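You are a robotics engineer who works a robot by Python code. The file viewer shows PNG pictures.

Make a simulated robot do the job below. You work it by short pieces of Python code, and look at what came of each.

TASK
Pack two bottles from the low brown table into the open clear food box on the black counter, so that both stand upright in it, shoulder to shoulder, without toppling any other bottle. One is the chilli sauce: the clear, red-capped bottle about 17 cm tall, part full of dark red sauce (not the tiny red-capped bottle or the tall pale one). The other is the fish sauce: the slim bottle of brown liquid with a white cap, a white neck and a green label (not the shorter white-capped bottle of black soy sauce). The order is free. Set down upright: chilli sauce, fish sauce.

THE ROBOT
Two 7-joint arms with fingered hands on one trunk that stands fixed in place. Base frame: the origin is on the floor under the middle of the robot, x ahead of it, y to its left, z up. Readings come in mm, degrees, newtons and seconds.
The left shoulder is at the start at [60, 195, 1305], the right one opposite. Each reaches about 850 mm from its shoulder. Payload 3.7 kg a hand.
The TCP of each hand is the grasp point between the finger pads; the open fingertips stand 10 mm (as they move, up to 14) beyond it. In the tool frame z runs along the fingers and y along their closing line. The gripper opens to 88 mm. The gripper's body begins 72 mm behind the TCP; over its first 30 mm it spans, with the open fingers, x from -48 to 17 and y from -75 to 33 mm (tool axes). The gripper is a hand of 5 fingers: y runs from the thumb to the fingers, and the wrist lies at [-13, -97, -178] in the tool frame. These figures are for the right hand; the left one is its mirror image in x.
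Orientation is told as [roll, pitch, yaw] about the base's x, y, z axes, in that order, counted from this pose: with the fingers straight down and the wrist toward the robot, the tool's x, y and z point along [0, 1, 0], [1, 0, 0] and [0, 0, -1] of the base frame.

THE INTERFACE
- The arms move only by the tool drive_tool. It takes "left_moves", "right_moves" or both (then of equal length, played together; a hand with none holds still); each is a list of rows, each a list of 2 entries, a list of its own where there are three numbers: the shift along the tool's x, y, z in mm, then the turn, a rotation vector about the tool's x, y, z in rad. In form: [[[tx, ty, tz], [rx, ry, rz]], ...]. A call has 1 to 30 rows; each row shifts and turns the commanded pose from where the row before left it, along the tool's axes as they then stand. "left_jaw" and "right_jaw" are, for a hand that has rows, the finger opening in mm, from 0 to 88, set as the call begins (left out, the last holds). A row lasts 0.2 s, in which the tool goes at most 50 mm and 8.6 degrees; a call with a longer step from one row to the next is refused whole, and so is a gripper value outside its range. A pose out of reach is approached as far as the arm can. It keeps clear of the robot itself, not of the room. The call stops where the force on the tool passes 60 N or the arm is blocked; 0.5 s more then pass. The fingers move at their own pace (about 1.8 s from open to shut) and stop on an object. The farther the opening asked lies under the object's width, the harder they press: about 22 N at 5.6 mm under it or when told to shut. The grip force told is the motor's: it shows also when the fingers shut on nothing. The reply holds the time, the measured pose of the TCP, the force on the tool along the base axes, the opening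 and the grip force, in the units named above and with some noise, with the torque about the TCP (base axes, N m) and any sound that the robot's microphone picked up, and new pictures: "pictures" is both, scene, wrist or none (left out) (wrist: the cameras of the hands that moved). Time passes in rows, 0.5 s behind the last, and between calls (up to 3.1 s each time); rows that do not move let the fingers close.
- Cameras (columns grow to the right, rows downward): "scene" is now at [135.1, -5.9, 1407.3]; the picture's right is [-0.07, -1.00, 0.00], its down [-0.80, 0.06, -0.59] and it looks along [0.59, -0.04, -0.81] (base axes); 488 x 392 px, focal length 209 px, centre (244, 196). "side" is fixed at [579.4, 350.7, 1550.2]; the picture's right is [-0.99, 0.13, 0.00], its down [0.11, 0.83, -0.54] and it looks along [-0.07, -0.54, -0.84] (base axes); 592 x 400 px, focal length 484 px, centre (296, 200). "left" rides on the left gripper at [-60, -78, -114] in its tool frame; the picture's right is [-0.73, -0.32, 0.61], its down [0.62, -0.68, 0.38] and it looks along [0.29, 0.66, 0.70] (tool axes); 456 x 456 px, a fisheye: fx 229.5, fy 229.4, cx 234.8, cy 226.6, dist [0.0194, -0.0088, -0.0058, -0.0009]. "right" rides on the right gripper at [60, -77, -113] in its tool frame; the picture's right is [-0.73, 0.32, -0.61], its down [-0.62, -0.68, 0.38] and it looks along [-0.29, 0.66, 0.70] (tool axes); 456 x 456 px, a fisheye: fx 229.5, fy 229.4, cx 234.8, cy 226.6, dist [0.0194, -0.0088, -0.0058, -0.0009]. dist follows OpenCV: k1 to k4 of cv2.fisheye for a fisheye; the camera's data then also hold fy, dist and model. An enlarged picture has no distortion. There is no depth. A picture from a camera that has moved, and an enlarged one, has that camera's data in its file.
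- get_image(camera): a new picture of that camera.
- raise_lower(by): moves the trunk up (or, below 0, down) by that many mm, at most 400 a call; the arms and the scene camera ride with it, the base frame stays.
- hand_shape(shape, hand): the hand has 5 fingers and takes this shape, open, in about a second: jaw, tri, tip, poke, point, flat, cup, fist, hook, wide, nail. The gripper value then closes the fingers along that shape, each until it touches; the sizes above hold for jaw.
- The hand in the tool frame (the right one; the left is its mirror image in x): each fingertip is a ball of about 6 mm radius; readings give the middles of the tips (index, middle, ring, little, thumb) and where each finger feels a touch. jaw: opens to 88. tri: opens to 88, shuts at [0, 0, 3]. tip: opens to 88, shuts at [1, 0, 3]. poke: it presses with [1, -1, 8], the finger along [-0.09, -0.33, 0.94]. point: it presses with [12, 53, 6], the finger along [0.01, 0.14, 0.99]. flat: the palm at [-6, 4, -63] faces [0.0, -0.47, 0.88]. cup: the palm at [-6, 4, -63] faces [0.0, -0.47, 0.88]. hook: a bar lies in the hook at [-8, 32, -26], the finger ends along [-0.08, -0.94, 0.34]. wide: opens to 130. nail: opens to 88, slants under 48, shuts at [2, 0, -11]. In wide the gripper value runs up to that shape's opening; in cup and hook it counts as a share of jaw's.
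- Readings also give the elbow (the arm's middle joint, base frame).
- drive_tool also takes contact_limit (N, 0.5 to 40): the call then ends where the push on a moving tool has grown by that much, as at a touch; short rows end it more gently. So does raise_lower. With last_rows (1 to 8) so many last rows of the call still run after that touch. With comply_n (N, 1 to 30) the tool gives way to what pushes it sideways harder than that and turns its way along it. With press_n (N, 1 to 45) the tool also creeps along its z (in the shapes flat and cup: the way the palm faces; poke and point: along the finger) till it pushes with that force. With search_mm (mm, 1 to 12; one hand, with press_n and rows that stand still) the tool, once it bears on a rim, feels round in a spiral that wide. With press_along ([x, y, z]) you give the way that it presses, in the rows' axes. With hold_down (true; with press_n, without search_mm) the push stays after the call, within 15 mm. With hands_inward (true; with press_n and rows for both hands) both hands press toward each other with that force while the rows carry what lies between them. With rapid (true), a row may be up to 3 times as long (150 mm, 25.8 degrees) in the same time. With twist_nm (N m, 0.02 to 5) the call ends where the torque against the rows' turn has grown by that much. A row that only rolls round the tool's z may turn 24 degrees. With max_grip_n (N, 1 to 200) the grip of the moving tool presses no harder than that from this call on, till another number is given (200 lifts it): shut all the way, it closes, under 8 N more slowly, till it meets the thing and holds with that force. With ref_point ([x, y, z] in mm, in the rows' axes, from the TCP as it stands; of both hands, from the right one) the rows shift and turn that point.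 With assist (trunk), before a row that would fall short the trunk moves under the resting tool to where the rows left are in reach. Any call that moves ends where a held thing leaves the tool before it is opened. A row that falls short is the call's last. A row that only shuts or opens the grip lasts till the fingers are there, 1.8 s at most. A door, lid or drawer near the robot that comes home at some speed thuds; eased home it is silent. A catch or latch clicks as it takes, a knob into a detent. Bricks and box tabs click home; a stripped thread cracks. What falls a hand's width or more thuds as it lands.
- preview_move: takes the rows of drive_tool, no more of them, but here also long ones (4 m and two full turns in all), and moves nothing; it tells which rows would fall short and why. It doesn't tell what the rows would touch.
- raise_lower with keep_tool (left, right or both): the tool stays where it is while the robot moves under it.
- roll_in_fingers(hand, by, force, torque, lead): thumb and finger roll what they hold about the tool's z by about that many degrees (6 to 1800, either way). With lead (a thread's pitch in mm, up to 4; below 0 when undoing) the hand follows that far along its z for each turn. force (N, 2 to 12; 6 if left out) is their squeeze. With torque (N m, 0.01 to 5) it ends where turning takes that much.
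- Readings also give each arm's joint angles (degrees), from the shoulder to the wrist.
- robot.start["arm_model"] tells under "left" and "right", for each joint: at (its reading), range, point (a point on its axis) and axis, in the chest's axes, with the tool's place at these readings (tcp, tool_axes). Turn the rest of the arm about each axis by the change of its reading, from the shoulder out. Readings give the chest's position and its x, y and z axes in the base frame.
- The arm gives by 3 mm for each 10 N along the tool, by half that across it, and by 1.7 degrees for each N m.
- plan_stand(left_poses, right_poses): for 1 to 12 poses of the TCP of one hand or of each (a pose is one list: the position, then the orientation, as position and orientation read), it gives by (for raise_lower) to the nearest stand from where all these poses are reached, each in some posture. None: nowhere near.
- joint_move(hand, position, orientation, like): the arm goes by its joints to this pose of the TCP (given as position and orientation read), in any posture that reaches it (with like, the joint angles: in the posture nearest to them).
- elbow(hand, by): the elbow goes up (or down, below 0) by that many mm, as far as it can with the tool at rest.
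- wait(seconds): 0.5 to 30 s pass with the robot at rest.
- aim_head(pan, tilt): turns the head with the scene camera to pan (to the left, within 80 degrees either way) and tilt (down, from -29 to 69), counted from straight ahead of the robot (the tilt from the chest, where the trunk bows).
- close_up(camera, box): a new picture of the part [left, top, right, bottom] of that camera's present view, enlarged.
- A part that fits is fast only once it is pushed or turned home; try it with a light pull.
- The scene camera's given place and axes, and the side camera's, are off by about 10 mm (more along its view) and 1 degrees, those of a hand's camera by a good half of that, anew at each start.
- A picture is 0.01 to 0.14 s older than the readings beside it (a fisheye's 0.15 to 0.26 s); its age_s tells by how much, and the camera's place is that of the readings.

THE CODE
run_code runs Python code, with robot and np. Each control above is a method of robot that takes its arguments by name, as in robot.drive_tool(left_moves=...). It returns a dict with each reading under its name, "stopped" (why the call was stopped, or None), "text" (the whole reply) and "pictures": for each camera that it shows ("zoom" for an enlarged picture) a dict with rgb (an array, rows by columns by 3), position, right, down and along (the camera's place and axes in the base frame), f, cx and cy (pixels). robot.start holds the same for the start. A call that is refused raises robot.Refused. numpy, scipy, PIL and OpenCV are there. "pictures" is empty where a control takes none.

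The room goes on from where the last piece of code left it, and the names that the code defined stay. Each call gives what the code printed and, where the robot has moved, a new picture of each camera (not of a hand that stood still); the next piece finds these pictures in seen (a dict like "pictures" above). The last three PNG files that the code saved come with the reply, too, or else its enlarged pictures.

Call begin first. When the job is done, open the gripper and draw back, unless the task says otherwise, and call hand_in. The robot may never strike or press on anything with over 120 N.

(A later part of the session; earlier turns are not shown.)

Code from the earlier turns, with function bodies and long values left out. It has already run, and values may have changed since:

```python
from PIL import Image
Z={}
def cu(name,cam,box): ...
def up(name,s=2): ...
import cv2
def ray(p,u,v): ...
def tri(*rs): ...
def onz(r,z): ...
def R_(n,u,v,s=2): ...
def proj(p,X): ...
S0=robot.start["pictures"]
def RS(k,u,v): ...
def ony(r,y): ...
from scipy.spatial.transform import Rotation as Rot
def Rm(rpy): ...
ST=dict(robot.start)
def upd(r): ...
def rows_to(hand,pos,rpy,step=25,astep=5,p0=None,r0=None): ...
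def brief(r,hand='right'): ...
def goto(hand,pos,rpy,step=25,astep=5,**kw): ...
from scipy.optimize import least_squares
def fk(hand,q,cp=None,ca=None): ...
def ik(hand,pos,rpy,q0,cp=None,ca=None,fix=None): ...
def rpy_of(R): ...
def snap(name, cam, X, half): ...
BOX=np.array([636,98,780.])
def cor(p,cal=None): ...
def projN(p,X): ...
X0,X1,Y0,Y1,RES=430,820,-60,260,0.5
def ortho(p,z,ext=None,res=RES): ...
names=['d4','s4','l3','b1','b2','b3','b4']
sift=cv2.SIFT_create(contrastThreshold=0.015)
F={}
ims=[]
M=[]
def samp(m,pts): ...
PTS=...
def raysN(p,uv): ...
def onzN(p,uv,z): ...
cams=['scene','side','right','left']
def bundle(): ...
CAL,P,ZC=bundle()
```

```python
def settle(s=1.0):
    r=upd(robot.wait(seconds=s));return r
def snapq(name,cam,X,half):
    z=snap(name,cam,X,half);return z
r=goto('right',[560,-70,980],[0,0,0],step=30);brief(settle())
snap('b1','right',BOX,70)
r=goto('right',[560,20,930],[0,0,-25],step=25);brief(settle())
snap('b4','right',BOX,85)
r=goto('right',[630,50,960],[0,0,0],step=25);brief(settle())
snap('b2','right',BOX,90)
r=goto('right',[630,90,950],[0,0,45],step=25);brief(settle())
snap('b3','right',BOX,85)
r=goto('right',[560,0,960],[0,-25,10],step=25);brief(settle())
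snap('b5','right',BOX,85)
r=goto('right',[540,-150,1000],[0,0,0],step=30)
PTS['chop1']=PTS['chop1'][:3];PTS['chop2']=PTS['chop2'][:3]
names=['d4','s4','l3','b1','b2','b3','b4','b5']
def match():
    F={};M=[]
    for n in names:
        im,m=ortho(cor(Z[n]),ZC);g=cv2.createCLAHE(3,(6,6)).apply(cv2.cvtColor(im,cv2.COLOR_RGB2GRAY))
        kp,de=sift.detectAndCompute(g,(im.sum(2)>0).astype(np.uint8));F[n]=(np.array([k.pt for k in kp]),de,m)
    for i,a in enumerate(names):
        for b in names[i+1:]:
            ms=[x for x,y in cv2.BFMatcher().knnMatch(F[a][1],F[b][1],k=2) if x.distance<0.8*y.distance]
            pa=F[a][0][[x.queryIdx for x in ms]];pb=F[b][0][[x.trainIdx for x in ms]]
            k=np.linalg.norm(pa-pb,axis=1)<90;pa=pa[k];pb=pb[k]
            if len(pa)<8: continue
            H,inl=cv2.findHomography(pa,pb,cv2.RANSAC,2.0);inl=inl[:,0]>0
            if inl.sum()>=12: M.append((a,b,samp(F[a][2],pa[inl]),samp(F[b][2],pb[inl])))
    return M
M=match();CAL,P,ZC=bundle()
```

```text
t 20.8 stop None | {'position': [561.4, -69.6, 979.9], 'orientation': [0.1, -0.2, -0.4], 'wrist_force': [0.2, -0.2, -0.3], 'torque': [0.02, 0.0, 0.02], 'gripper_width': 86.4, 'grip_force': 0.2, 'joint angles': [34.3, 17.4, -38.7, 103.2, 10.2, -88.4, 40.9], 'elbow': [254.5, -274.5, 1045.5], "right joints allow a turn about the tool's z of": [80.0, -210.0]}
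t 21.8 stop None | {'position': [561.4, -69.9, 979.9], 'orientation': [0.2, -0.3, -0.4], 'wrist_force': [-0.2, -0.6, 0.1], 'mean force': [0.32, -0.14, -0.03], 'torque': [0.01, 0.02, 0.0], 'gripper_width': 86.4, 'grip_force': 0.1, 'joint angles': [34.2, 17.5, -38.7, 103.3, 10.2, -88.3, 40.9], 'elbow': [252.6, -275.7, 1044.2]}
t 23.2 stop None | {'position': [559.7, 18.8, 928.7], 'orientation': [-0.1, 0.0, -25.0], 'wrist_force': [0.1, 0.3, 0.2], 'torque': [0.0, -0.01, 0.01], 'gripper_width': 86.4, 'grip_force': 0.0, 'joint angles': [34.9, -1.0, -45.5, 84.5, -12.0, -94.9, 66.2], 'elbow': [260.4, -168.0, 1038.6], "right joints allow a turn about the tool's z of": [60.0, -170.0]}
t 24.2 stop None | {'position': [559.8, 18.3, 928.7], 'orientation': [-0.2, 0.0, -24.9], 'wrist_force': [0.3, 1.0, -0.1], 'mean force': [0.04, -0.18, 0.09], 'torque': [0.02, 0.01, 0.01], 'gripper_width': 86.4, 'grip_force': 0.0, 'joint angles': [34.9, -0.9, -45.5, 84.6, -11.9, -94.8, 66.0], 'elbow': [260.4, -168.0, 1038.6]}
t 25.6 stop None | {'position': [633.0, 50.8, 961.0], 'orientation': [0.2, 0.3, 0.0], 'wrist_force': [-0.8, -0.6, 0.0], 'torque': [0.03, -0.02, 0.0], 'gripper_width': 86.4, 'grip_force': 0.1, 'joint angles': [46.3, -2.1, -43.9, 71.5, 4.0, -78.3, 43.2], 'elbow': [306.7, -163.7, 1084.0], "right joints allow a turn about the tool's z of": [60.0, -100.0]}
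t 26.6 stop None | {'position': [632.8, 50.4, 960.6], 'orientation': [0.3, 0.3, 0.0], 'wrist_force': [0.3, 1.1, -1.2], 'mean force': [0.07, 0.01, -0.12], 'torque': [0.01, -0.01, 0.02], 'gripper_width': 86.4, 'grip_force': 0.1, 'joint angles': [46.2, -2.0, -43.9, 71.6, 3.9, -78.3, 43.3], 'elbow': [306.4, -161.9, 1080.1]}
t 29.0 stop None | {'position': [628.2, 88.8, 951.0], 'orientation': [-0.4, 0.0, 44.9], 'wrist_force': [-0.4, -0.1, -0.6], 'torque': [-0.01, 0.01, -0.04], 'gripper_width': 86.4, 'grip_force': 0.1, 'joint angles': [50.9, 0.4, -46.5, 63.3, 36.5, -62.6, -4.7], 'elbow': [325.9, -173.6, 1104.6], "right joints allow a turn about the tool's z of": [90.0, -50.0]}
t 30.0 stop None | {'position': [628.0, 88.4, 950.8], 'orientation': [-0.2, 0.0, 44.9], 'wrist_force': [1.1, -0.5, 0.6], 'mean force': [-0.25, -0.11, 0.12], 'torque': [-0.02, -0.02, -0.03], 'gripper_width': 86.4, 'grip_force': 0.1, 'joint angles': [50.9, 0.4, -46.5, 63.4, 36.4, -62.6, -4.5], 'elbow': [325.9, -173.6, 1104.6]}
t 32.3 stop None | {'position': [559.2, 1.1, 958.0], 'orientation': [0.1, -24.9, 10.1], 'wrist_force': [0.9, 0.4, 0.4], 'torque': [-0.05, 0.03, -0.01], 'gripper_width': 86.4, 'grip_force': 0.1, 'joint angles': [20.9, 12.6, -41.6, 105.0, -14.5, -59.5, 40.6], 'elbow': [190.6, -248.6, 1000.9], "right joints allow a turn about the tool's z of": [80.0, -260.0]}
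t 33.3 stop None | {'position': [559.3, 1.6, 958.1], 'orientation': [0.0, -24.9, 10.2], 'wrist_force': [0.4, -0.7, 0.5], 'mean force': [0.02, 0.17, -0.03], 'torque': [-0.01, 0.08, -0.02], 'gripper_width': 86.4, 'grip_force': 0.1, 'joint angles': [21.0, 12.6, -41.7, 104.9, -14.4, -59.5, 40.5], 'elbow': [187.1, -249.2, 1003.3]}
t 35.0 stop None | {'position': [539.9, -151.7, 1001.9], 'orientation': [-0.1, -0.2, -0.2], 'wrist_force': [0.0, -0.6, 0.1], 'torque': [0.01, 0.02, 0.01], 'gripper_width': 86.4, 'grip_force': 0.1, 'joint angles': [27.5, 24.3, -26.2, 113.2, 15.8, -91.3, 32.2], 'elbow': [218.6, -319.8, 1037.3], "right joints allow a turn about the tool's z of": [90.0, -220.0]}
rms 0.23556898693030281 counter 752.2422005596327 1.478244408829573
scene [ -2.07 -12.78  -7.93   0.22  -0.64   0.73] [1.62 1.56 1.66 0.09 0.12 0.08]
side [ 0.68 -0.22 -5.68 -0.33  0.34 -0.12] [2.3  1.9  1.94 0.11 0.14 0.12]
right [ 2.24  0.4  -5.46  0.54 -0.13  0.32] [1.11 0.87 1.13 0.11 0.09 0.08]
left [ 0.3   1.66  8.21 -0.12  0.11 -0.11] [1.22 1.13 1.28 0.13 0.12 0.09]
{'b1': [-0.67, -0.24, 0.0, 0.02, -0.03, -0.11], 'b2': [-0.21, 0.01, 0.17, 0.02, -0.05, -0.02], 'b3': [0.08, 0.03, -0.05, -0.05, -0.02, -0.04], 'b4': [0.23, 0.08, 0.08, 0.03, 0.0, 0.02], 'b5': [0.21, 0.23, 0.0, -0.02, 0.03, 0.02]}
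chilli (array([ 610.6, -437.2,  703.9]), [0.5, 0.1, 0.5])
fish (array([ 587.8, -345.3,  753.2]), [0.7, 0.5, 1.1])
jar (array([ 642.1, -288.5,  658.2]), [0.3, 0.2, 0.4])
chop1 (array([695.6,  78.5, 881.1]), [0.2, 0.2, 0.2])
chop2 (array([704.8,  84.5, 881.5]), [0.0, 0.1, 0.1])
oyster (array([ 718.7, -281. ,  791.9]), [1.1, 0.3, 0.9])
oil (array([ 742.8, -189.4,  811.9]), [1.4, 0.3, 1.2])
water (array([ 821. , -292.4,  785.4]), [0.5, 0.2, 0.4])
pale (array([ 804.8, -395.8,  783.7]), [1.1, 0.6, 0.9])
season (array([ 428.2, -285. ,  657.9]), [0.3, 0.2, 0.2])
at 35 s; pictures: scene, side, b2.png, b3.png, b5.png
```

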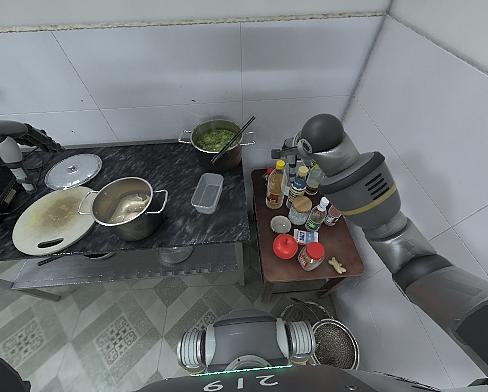

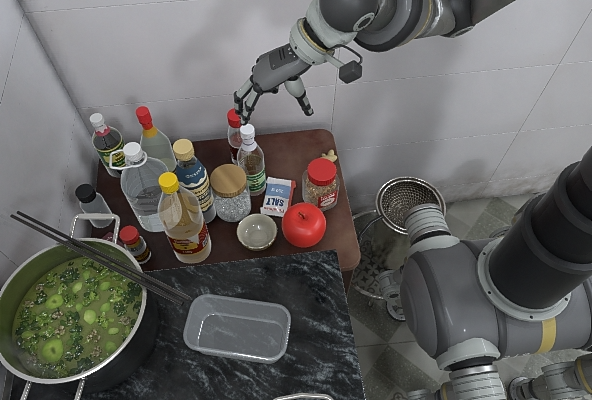

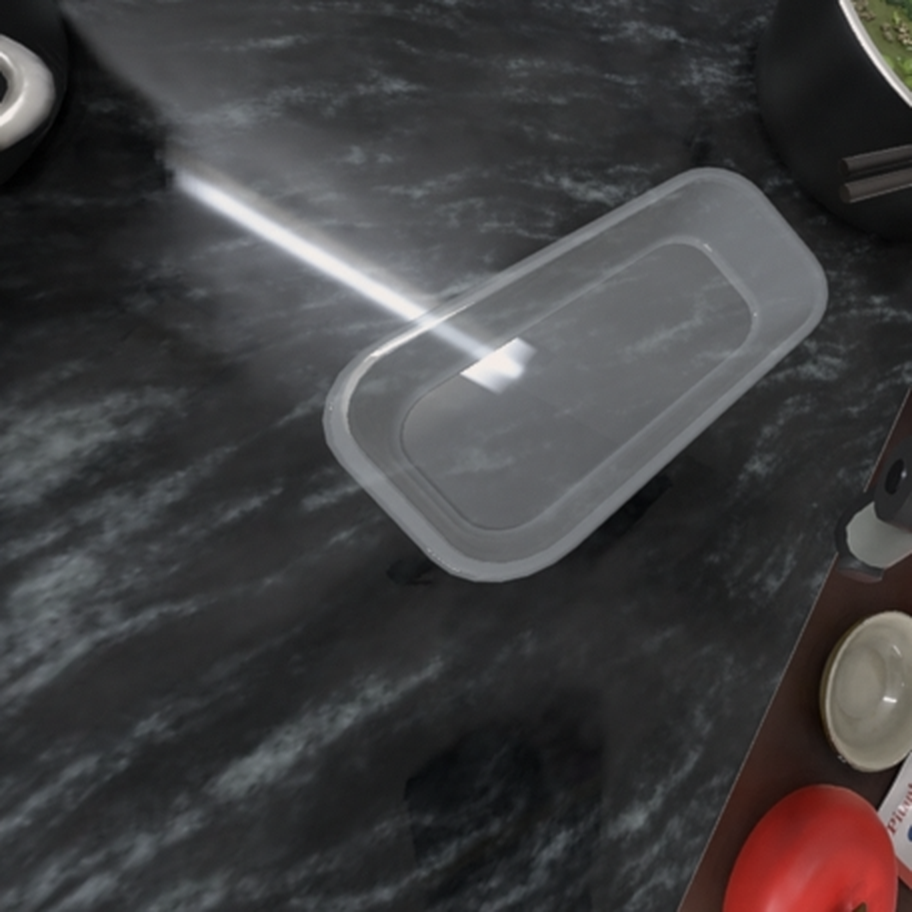

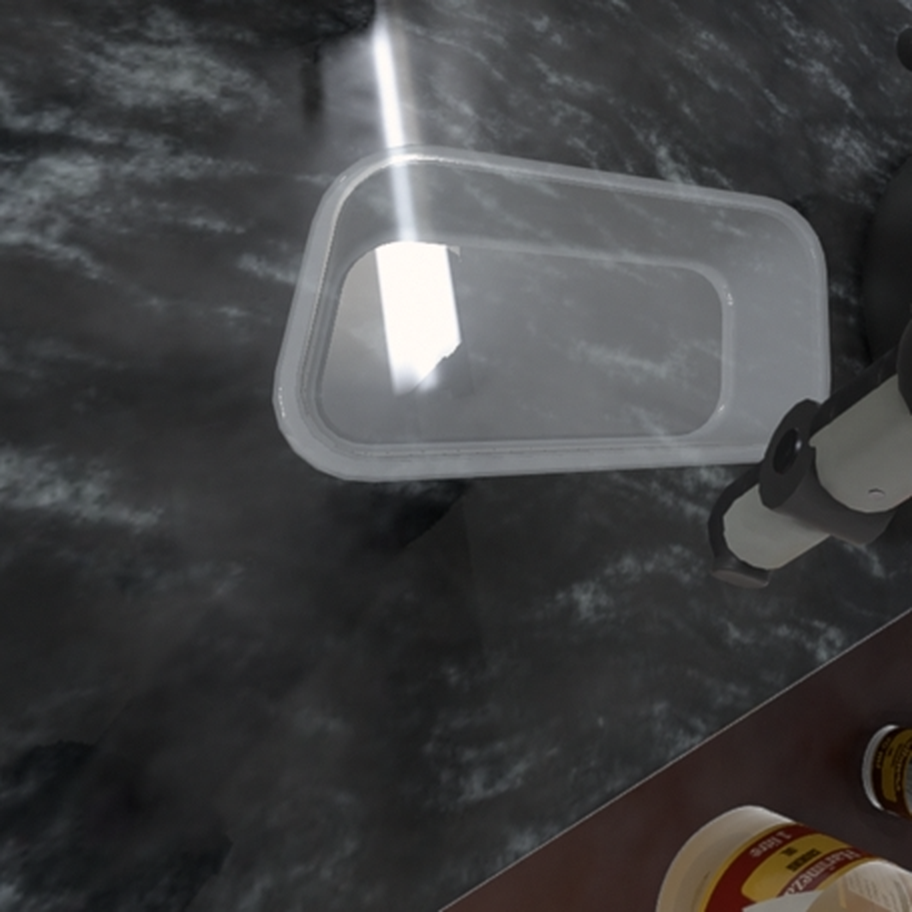

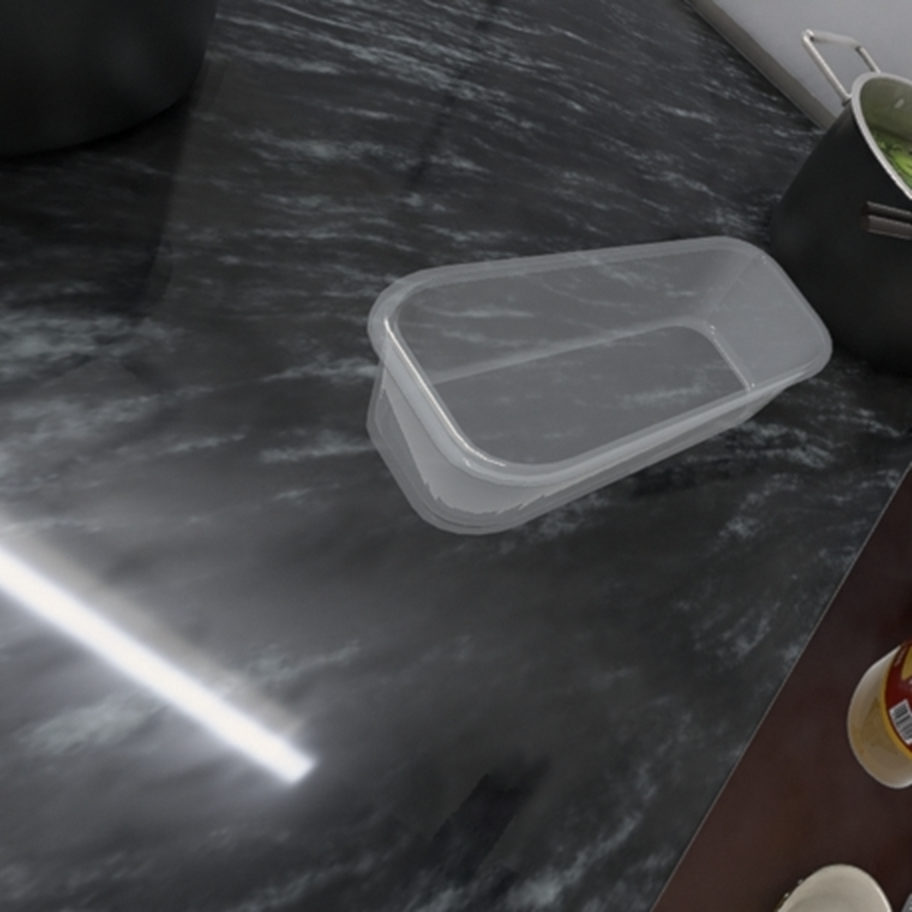

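```python
def rrect(cx,cy,yaw,L,W,r,z,n=400):
    pts=[]
    for sx,sy,a0 in [(1,1,0),(-1,1,90),(-1,-1,180),(1,-1,270)]:
        for a in np.radians(np.linspace(a0,a0+90,12)): pts.append([sx*(L/2-r)+r*np.cos(a),sy*(W/2-r)+r*np.sin(a)])
    pts=np.array(pts);c,s=np.cos(np.radians(yaw)),np.sin(np.radians(yaw))
    return np.c_[pts@np.array([[c,s],[-s,c]])+[cx,cy],np.full(len(pts),z)]
def sdr(Pn,cx,cy,yaw,L,W,r):
    c,s=np.cos(np.radians(yaw)),np.sin(np.radians(yaw));q=(Pn[:,:2]-[cx,cy])@np.array([[c,-s],[s,c]])
    d=np.abs(q)-[L/2-r,W/2-r];return np.linalg.norm(np.maximum(d,0),axis=1)+np.minimum(d.max(1),0)-r
rim={'b2':[(325,425),(560,245),(712,168),(790,222),(827,290),(680,462),(490,582),(390,512)],
'b3':[(274,400),(297,270),(410,145),(600,171),(790,205),(828,300),(560,472),(360,480)],
'b5':[(368,325),(560,254),(725,237),(795,283),(832,345)],
'd4':[(420,229),(620,257),(820,290),(866,360),(288,450),(308,345)],
's4':[(500,195),(600,207),(690,275),(360,380),(291,550)]}
flo={'b2':[(402,435),(680,243),(750,315),(500,528),(620,440),(580,298)],'b3':[(322,400),(400,242),(620,262),(721,350),(690,433),(520,438)],'d4':[(455,340),(620,363),(790,389),(820,440),(372,490),(388,410)],'s4':[(530,346),(600,351),(455,440)],'b5':[(560,353),(690,327),(725,360)]}
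def fitrr(D,x0):
    f=lambda x:np.concatenate([sdr(onzN(P[n],np.array(v)/2-0.5,x[6]),*x[:6]) for n,v in D.items()])
    s=least_squares(f,x0,loss='soft_l1');print(s.x.round(1),np.abs(s.fun).max().round(1));return s.x
RIM=fitrr(rim,[636,100,-15,170,100,20,800]);FLO=fitrr(flo,[636,100,-15,140,70,15,755])
def circ(c,r,z): 
    a=np.linspace(0,2*np.pi,60);return np.c_[c[0]+r*np.cos(a),c[1]+r*np.sin(a),np.full(60,z)]
def draw(n,curves,out=None,p=None):
    p=p or cor(Z[n]);im=cv2.resize(p['rgb'],None,fx=2,fy=2,interpolation=cv2.INTER_CUBIC)
    for c in curves: cv2.polylines(im,[((projN(p,c)+0.5)*2*16).astype(np.int32)],True,(0,255,0),1,cv2.LINE_AA,4)
    Image.fromarray(im).save((out or n)+'_o.png')
CH=np.array([610.6,-437.2,703.9]);FI=np.array([587.8,-345.3,753.2]);ZT=534
cv=[circ(CH,19,CH[2]),circ(CH,19,CH[2]-20),circ(CH,27,ZT+3),circ(CH,27,ZT+100),circ(FI,14.5,FI[2]),circ(FI,14.5,FI[2]-18),circ(FI,30,ZT+3),circ(FI,30,ZT+140)]
for n in ['s2','d2','r2']: draw(n,cv)
```

```text
[633.2 104.3 -15.8 163.   90.   27.1 811.9] 2.4
[633.3 104.6 -15.9 133.9  62.9  16.8 753.9] 2.0
at 35 s; pictures: s2_o.png, d2_o.png, r2_o.png
```

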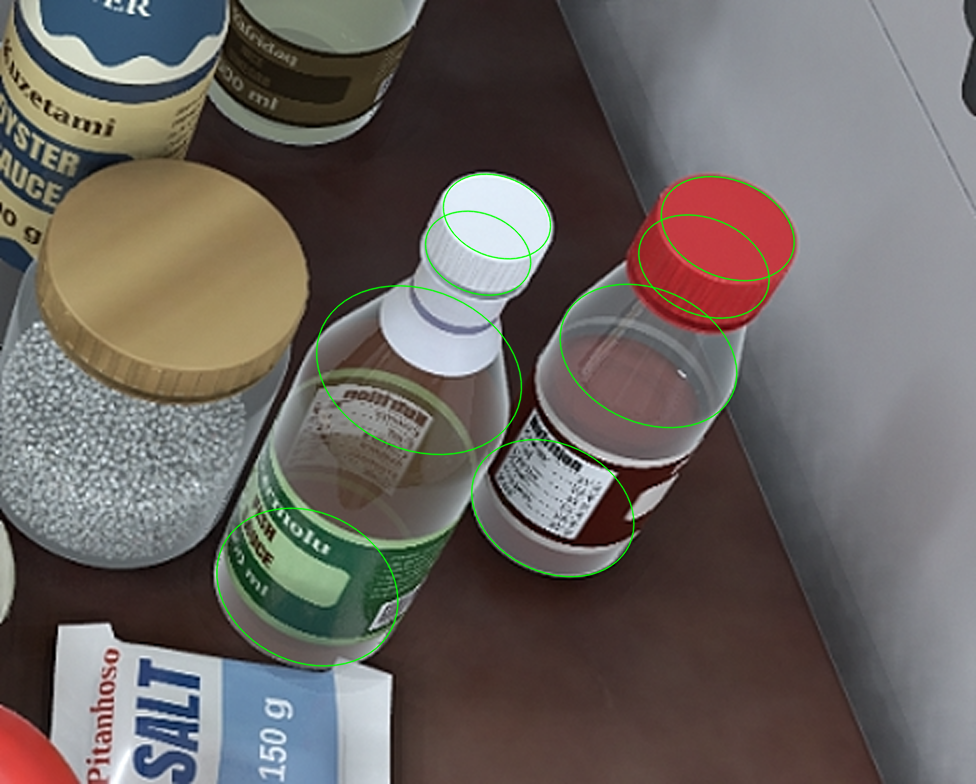

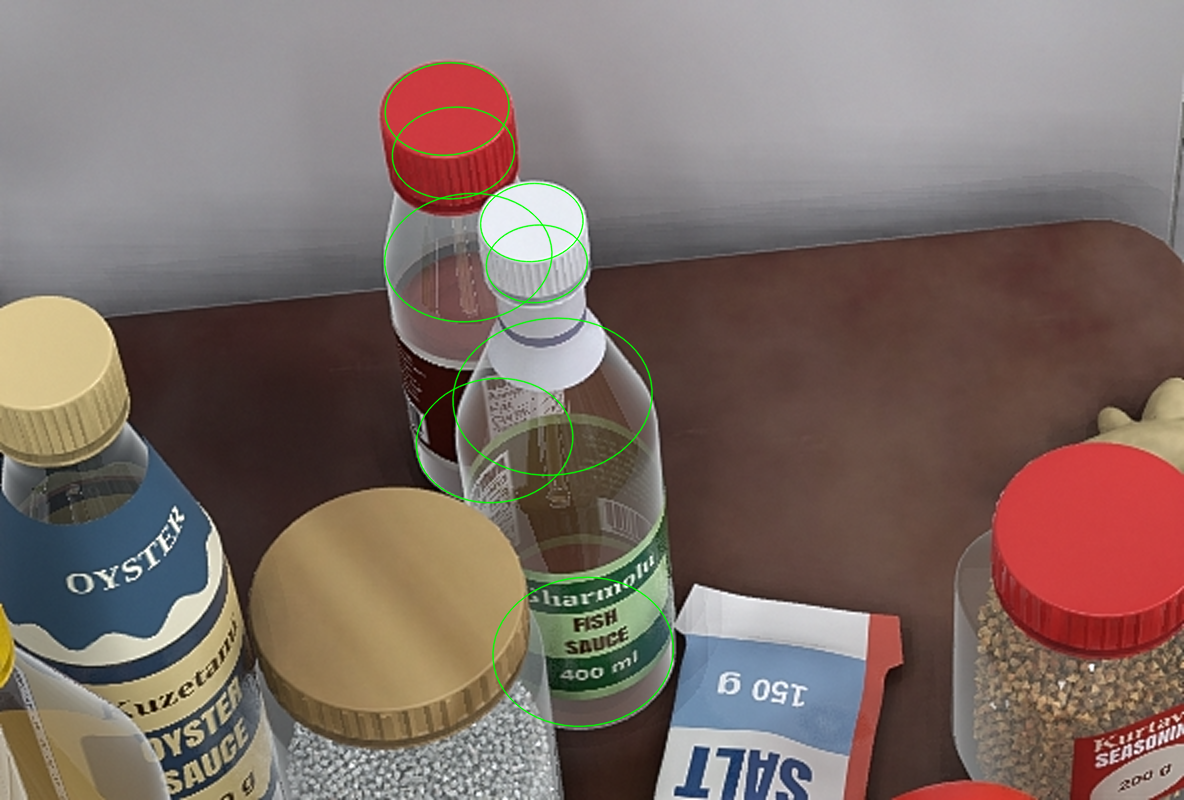

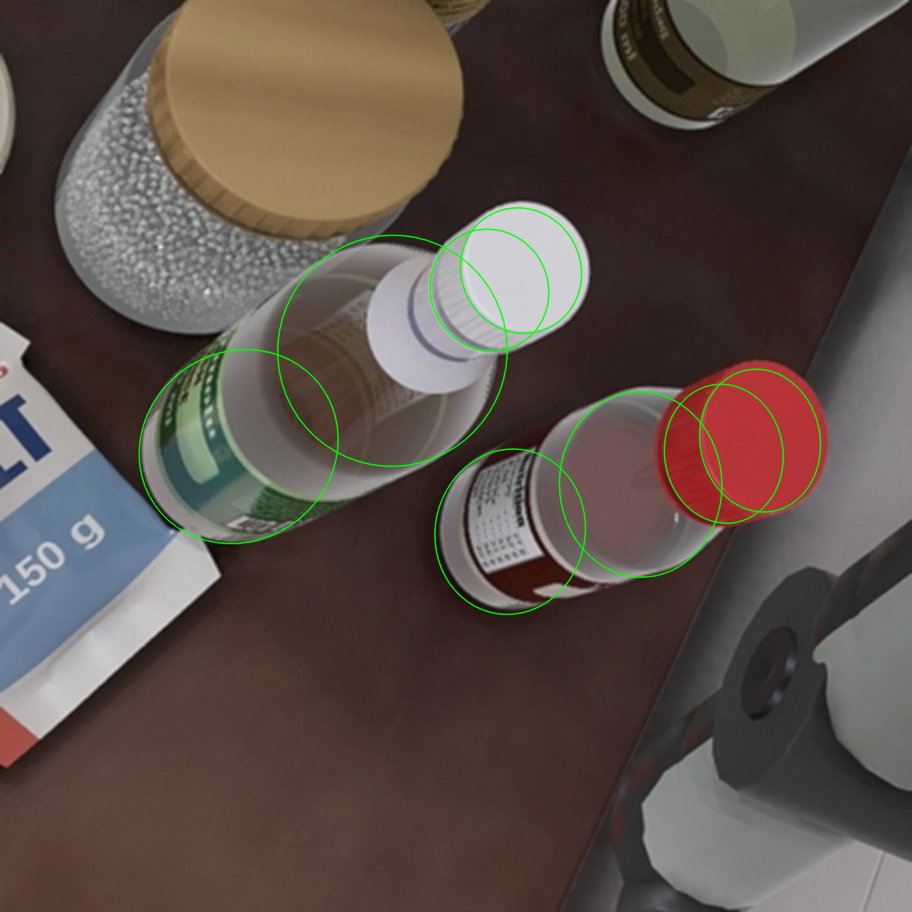

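```python
r=goto('right',[540,-290,1060],[0,0,0],step=30)
r=upd(robot.raise_lower(by=-100));print(r['text'])
```

```text
t 36.7 stop None | {'position': [538.9, -289.5, 1058.9], 'orientation': [-0.1, -0.1, -0.2], 'wrist_force': [0.0, -0.3, -0.6], 'torque': [-0.02, 0.01, -0.03], 'gripper_width': 86.4, 'grip_force': 0.0, 'joint angles': [26.6, 39.5, -10.3, 113.3, 34.8, -89.9, 22.4], 'elbow': [195.6, -404.9, 1080.7], "right joints allow a turn about the tool's z of": [50.0, -200.0]}
t: 38.4
left_position: [438.5, 340.3, 1053.6]
left_orientation: [0.1, -0.2, 0.1]
left_wrist_force: [0.2, -0.6, 0.5]
left_torque: [0.01, 0.0, -0.04]
left_gripper_width: 87.5
left_grip_force: 0.1
left_shape: jaw
left_fingertips: [[-4.9, 48.5, 2.2], [8.7, 49.6, 3.7], [23.1, 50.5, -0.3], [36.1, 48.0, -16.3], [-0.5, -50.7, 1.5]]
left_joint angles: [9.1, 60.3, 28.5, 140.7, 63.1, -96.5, 31.7]
left_elbow: [135.5, 492.2, 1045.1]
right_position: [539.6, -288.4, 961.0]
right_orientation: [-0.1, -0.3, 0.3]
right_wrist_force: [0.2, -0.3, -0.6]
right_torque: [-0.04, -0.06, 0.03]
right_gripper_width: 86.4
right_grip_force: 0.1
right_shape: tri
right_fingertips: [[7.4, 48.8, 2.7], [-6.4, 50.0, 3.0], [-20.7, -5.5, -46.0], [-30.6, -7.3, -51.8], [-0.2, -50.1, 1.1]]
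right_joint angles: [28.7, 45.5, -5.4, 125.8, 38.4, -91.2, 27.8]
right_elbow: [208.0, -428.3, 982.0]
trunk travel left (down, up): [-221.0, 194.0]
chest position: [100.2, -0.8, 1207.5]
chest axes: [[0.9713, 0.0, -0.2379], [0.0, 1.0, 0.0], [0.2379, 0.0, 0.9713]]
head pan, tilt: [-4.1, 53.8]
at 38 s; pictures: scene, right, left, side
```

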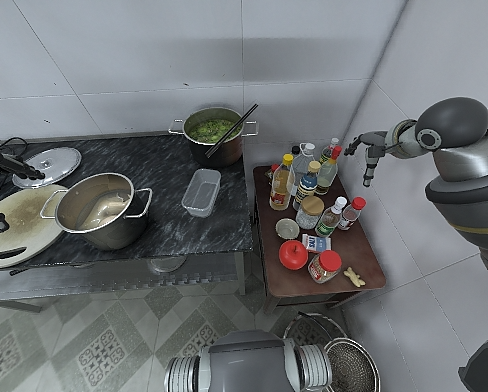

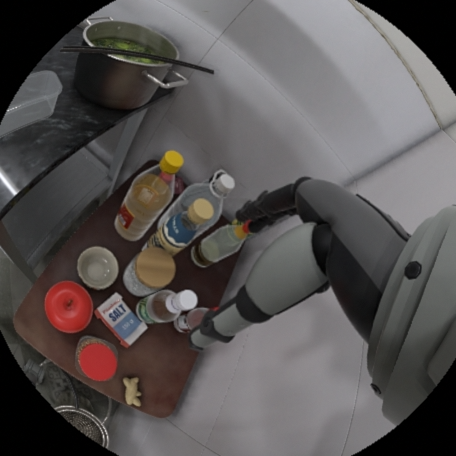

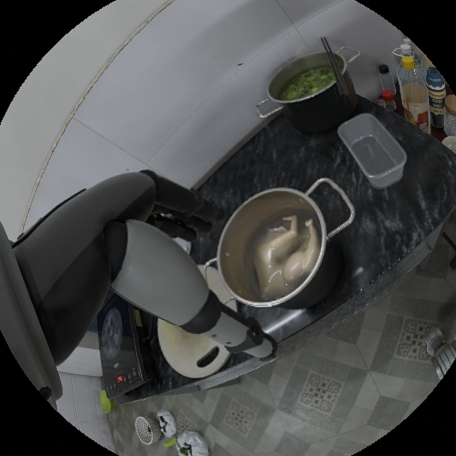

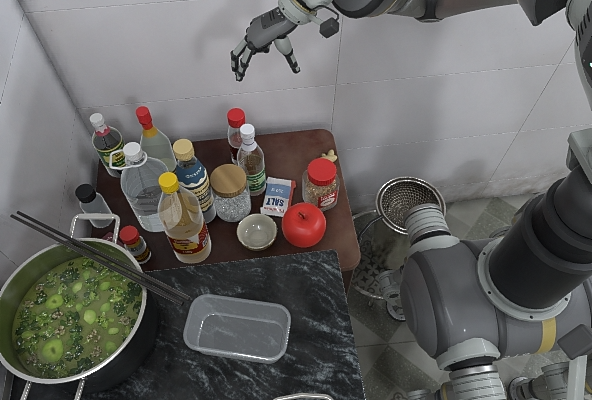

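```python
for k in ['scene','side','right']: S0[k]['cam']=k
def RS(k,u,v): return ray(cor(S0[k]),u/2,v/2)
print(tri(RS('scene',783,525),RS('side',671,169)))
print(tri(RS('scene',708,191),RS('side',48,25),RS('right',676,334)))
q0=np.array(ST['right_joint angles'])
for pos in [[610.6,-437,694],[610.6,-437,800],[610.6,-437,950],[588,-345,745],[588,-345,1000],[560,-200,1060],[640,100,1060],[640,100,915]]:
    print(pos)
    for fx in (-40,-20,0,20):
        q,e=ik('right',np.array(pos),[0,0,-10 if pos[1]<0 else 15],q0,fix=fx)
        print('  ',q.round(0),round(e,1),fk('right',q)[2][3].round(0))
rows=rows_to('right',[610.6,-437,850],[0,0,-10])+rows_to('right',[610.6,-437,690],[0,0,-10],p0=[610.6,-437,850],r0=[0,0,-10])
print(robot.preview_move(right_moves=rows)['text'])
```

```text
(array([ 353.7, -535.4,  672.5]), [0.0, 0.0])
(array([ 997. , -536.1,  944.7]), [5.1, 2.0, 3.9])
[610.6, -437, 694]
   [ 37.  49. -40.  67.  41. -34.  27.] 0.0 [ 232. -436.  999.]
   [ 30.  41. -20.  67.  37. -40.  14.] 0.0 [ 219. -407.  964.]
   [ 28.  30.  -0.  67.  30. -47.  -1.] 0.0 [ 218. -361.  929.]
   [ 30.  17.  20.  67.  20. -53. -18.] 0.0 [ 236. -301.  908.]
[610.6, -437, 800]
   [ 40.  61. -40.  85.  45. -45.  34.] 0.0 [ 217. -479. 1054.]
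   [ 30.  52. -20.  85.  40. -53.  23.] 0.0 [ 206. -453. 1008.]
   [ 27.  38.  -0.  85.  32. -62.   8.] 0.0 [ 207. -399.  953.]
   [ 30.  19.  20.  85.  20. -71. -11.] 0.0 [ 234. -316.  913.]
[610.6, -437, 950]
   [ 53.  72. -40.  98.  57. -60.  34.] 0.0 [ 213. -507. 1123.]
   [ 40.  64. -20.  98.  51. -68.  28.] 0.0 [ 214. -491. 1078.]
   [ 35.  48.  -0.  98.  41. -81.  15.] 0.0 [ 229. -443. 1006.]
   [ 40.  24.  20.  98.  20. -94.  -7.] 0.0 [ 279. -342.  948.]
[588, -345, 745]
   [ 33.  52. -40.  92.  26. -50.  48.] 0.0 [ 213. -448. 1004.]
   [ 24.  41. -20.  92.  23. -56.  33.] 0.0 [ 191. -408.  955.]
   [ 20.  24.  -0.  92.  17. -62.  12.] 0.0 [ 182. -334.  905.]
   [ 24.   5.  20.  92.   8. -67. -11.] 0.0 [ 203. -234.  882.]
[588, -345, 1000]
   [ 58.  69. -40. 114.  52. -76.  48.] 0.0 [ 232. -500. 1121.]
   [ 45.  59. -20. 114.  46. -85.  40.] 0.0 [ 237. -476. 1065.]
   [  40.   38.   -0.  114.   32. -100.   22.] 0.0 [ 261. -401.  980.]
   [  45.    9.   20.  114.    5. -110.  -10.] 0.0 [ 315. -257.  938.]
[560, -200, 1060]
   [  68.   47.  -40.  126.   45. -107.   61.] 0.0 [ 329. -427. 1083.]
   [  57.   36.  -23.  126.   34. -115.   47.] 7.2 [ 330. -380. 1019.]
   [  50.   28.  -13.  127.   26. -115.   35.] 27.4 [ 318. -344.  978.]
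   [  53.  -23.   16.  125.  -32. -115.  -24.] 10.2 [337. -73. 981.]
[640, 100, 1060]
   [  72.   -7.  -40.   88.   16. -103.   32.] 0.0 [ 410. -137. 1049.]
   [  62.  -23.  -21.   88.   -8. -104.   12.] 0.9 [ 363.  -56. 1022.]
   [  62.  -23.  -18.   88.   -8. -104.    9.] 15.1 [ 365.  -57. 1023.]
   [  63.  -23.  -15.   87.   -7. -104.    7.] 29.3 [ 367.  -59. 1025.]
[640, 100, 915]
   [ 54.  -7. -40.  85.   5. -87.  28.] 0.0 [ 351. -138.  968.]
   [ 45. -23. -20.  85. -15. -85.   8.] 0.1 [299. -56. 958.]
   [ 45. -23. -17.  85. -13. -84.   5.] 14.3 [300. -58. 958.]
   [ 45. -23. -14.  84. -12. -84.   3.] 28.7 [303. -59. 959.]
every row is in reach
right fingertips at the last pose, as now bent (base frame): [[659.0, -439.0, 684.0], [658.0, -453.0, 683.0], [601.0, -457.0, 732.0], [598.0, -466.0, 738.0], [561.0, -428.0, 686.0]]
at 38 s; pictures: scene, side
```

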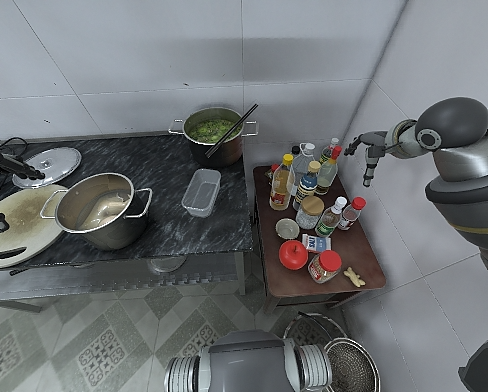

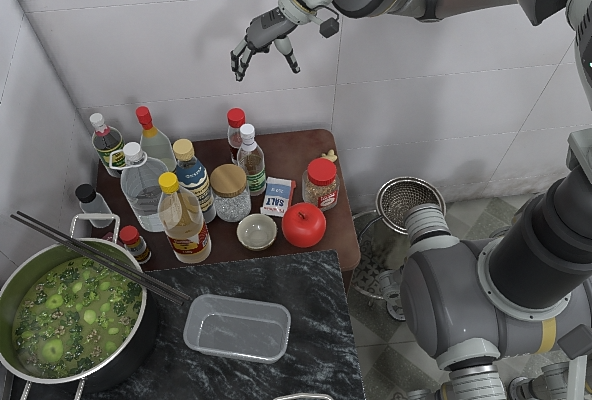

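```python
r=upd(robot.elbow(hand='right',by=-50));brief(r)
r=goto('right',[575,-340,880],[0,0,-15],step=20)
if r['right_elbow'][1]<-400: r=upd(robot.elbow(hand='right',by=-30));brief(r)
r=goto('right',[595,-395,830],[0,0,-15],step=15)
if r['right_elbow'][1]<-400: r=upd(robot.elbow(hand='right',by=-30));brief(r)
brief(settle())
snap('c1','right',(CH+FI)/2,75)
```

```text
t 39.3 stop None | {'position': [540.9, -288.3, 958.2], 'orientation': [0.0, -0.1, 0.4], 'wrist_force': [0.0, -0.7, -0.1], 'torque': [-0.01, -0.01, 0.02], 'gripper_width': 86.4, 'grip_force': 0.1, 'joint angles': [28.3, 30.5, 3.9, 125.8, 30.3, -100.2, 14.5], 'elbow': [224.0, -369.5, 935.2]}
t 40.8 stop None | {'position': [573.5, -339.4, 881.5], 'orientation': [0.3, 0.2, -15.3], 'wrist_force': [0.1, 0.0, -0.1], 'torque': [0.01, 0.01, -0.01], 'gripper_width': 86.4, 'grip_force': 0.1, 'joint angles': [24.3, 27.6, 4.0, 112.6, 17.7, -87.6, 19.9], 'elbow': [205.3, -351.9, 917.3], "right joints allow a turn about the tool's z of": [210.0, -210.0]}
t 42.3 stop None | {'position': [595.5, -396.5, 827.0], 'orientation': [-0.2, -0.1, -15.2], 'wrist_force': [0.8, 0.9, -0.4], 'torque': [0.02, 0.02, -0.03], 'gripper_width': 86.4, 'grip_force': 0.1, 'joint angles': [24.0, 29.4, 6.1, 98.5, 20.6, -74.3, 13.6], 'elbow': [202.5, -360.8, 922.9], "right joints allow a turn about the tool's z of": [180.0, -170.0]}
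t 43.3 stop None | {'position': [595.5, -396.1, 827.1], 'orientation': [-0.3, -0.1, -15.2], 'wrist_force': [0.0, 0.5, 1.3], 'mean force': [-0.32, -0.1, 0.31], 'torque': [0.0, 0.0, -0.01], 'gripper_width': 86.4, 'grip_force': 0.0, 'joint angles': [24.0, 29.3, 6.0, 98.5, 20.5, -74.3, 13.6], 'elbow': [202.5, -360.8, 922.9]}
at 43 s; pictures: scene, right, side, c1.png
```

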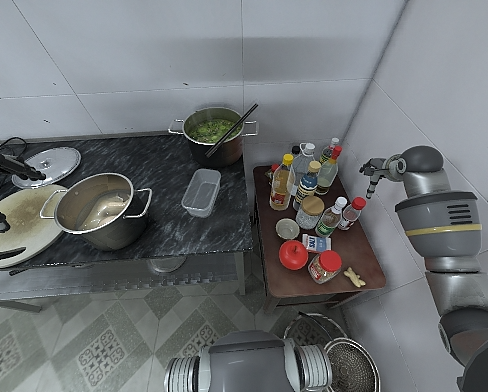

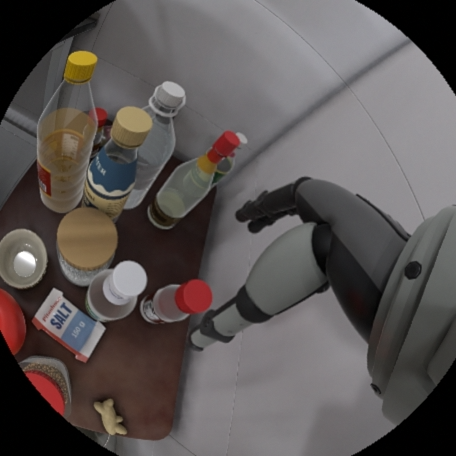

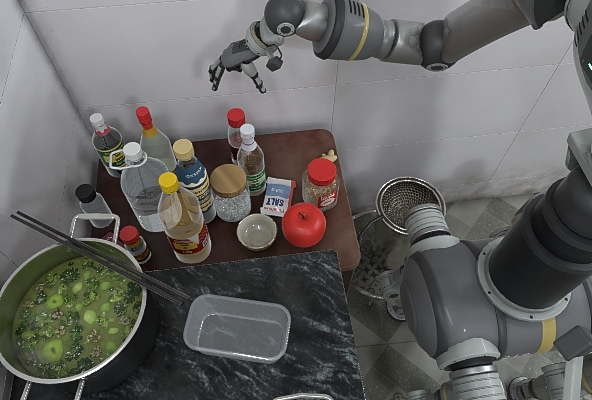

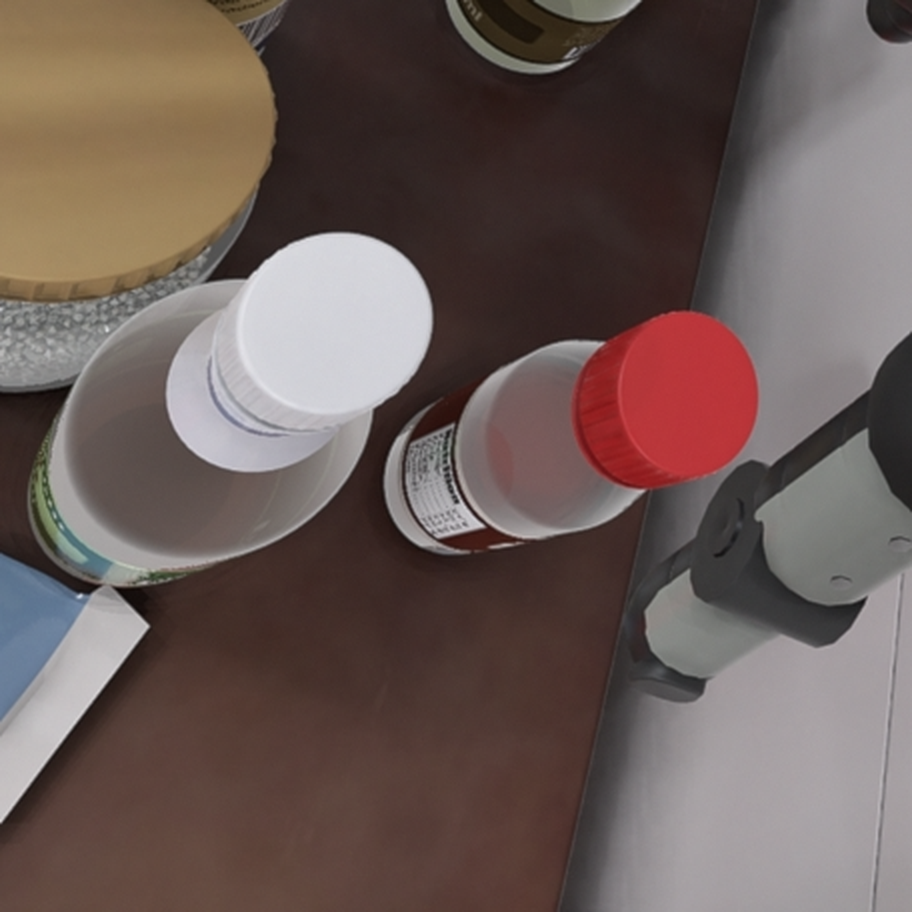

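```python
r=goto('right',[610.6,-437.2,770],[0,0,-15],step=12)
brief(settle())
snap('c2','right',CH,75)
def cvs(): return [circ(CH,19.5,CH[2]),circ(CH,20,CH[2]-24),circ(CH,27,ZT+3),circ(FI,15,FI[2]),circ(FI,15,FI[2]-18),circ(FI,30,ZT+3)]
draw('c1',cvs());draw('c2',cvs())
snap('c2d','side',CH+[0,0,50],80)
```

```text
t 44.9 stop None | {'position': [611.7, -438.0, 770.3], 'orientation': [0.2, -0.2, -14.8], 'wrist_force': [0.2, -1.3, -0.6], 'torque': [0.03, 0.02, 0.0], 'gripper_width': 86.4, 'grip_force': 0.1, 'joint angles': [26.4, 30.1, 5.9, 82.5, 24.2, -61.8, 6.6], 'elbow': [210.7, -365.5, 928.8], "right joints allow a turn about the tool's z of": [130.0, -90.0]}
t 45.9 stop None | {'position': [611.5, -437.8, 770.0], 'orientation': [0.2, -0.2, -14.8], 'wrist_force': [-0.6, 0.3, 0.9], 'mean force': [-0.01, -0.04, -0.04], 'torque': [0.01, 0.01, 0.0], 'gripper_width': 86.4, 'grip_force': 0.1, 'joint angles': [26.3, 30.1, 5.9, 82.5, 24.1, -61.8, 6.6], 'elbow': [210.3, -361.9, 930.1]}
at 46 s; pictures: scene, right, side, c1_o.png, c2_o.png, c2d.png
```

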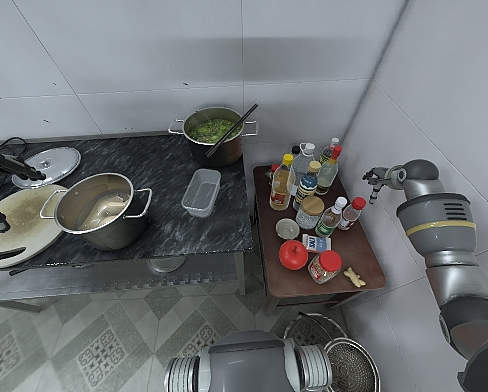

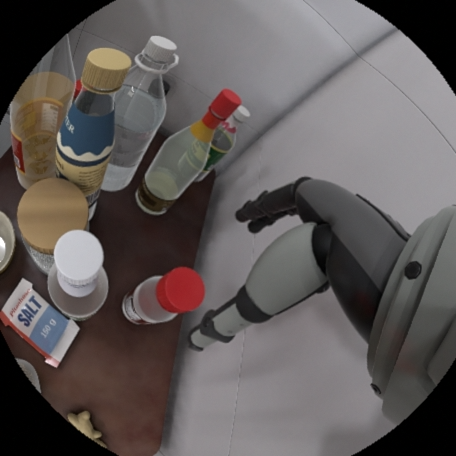

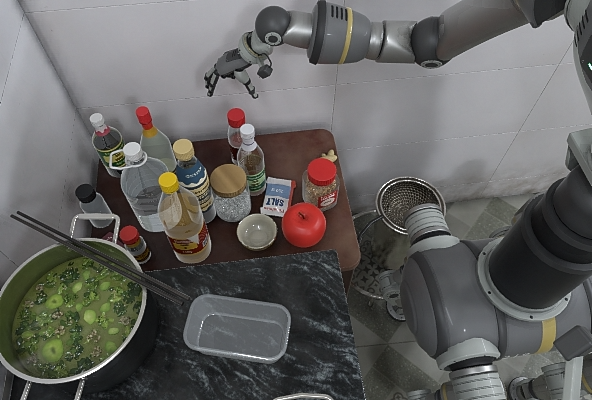

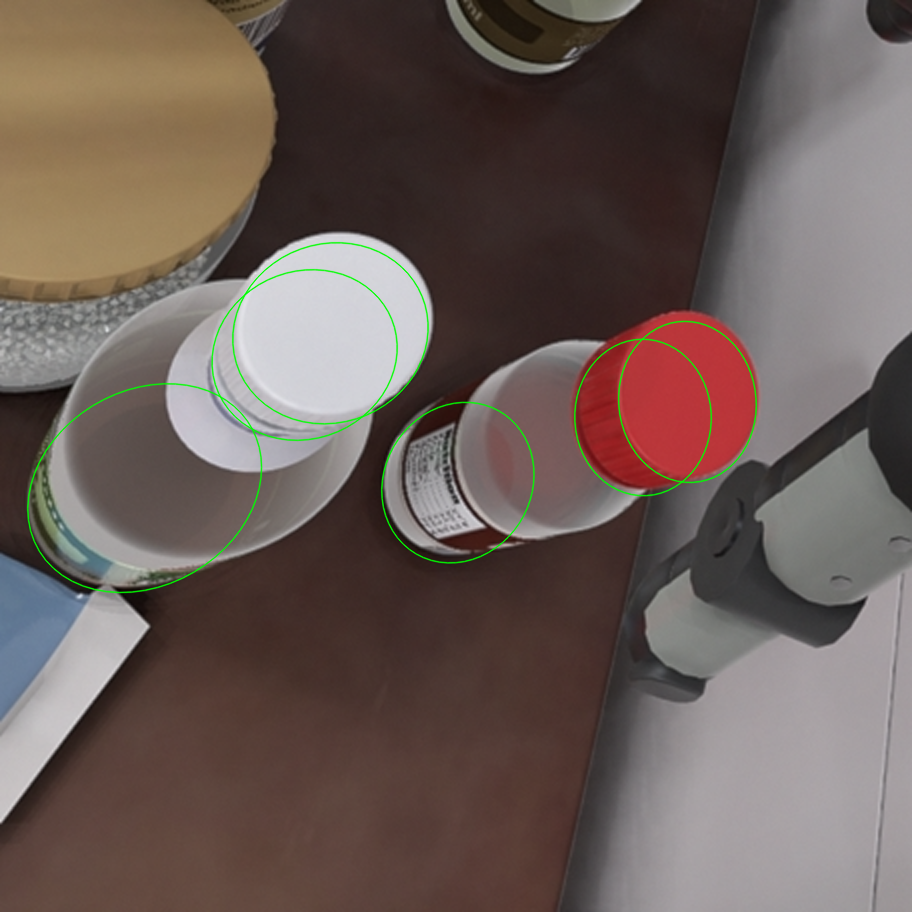

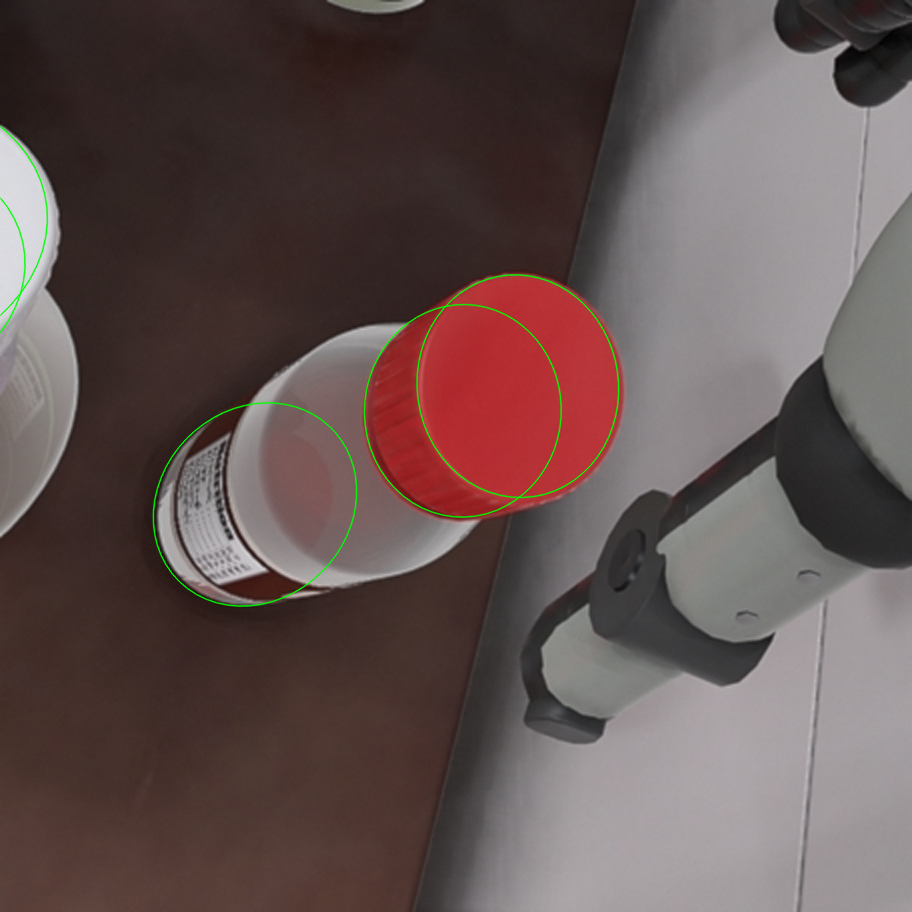

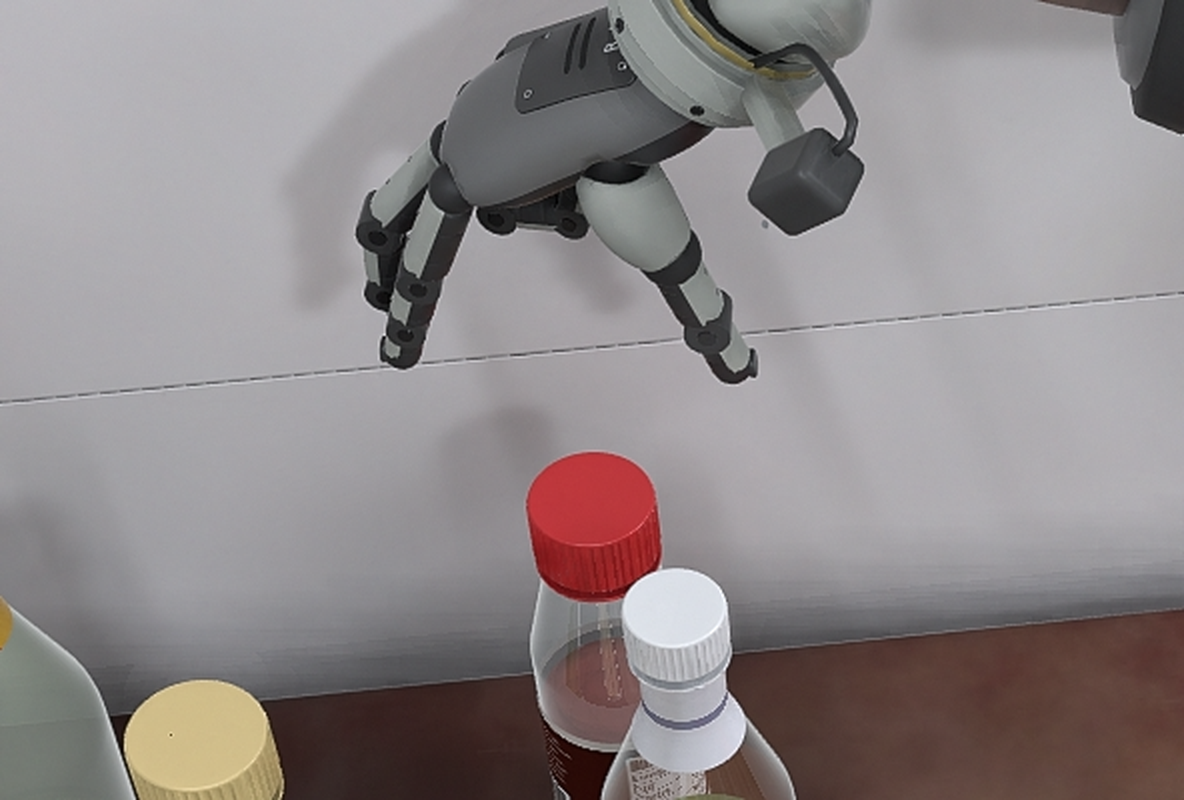

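```python
CH=np.array([611.2,-437.5,703.9])
ZERO=[[0,0,0],[0,0,0]]
r=upd(robot.drive_tool(right_moves=[ZERO],right_jaw=66))
r=goto('right',[CH[0],CH[1],696],[0,0,-15],step=5,contact_limit=4)
r=settle();brief(r);print(r['right_fingertips'])
snap('c3','right',CH,90)
snap('c3d','side',CH+[0,0,40],80)
```

```text
t 50.6 stop None | {'position': [609.1, -436.4, 698.8], 'orientation': [0.0, 0.4, -14.7], 'wrist_force': [1.0, 0.1, 0.1], 'torque': [0.01, 0.01, 0.03], 'gripper_width': 68.2, 'grip_force': 0.0, 'joint angles': [27.1, 27.1, 3.8, 70.2, 23.3, -50.5, 3.5], 'elbow': [217.2, -346.4, 919.2], "right joints allow a turn about the tool's z of": [100.0, -70.0]}
t 51.6 stop None | {'position': [608.7, -436.4, 698.3], 'orientation': [0.0, 0.4, -14.7], 'wrist_force': [0.1, 0.1, -0.2], 'mean force': [-0.17, 0.19, 0.26], 'torque': [-0.01, -0.02, -0.05], 'gripper_width': 68.2, 'grip_force': 0.0, 'joint angles': [27.0, 27.1, 3.8, 70.2, 23.3, -50.4, 3.5], 'elbow': [217.8, -349.6, 919.7]}
[[6.8, 39.2, 3.9], [-6.5, 38.2, 2.8], [-20.7, -5.5, -46.0], [-30.6, -7.3, -51.8], [-0.5, -39.0, 3.0]]
at 52 s; pictures: scene, right, side, c3.png, c3d.png
```

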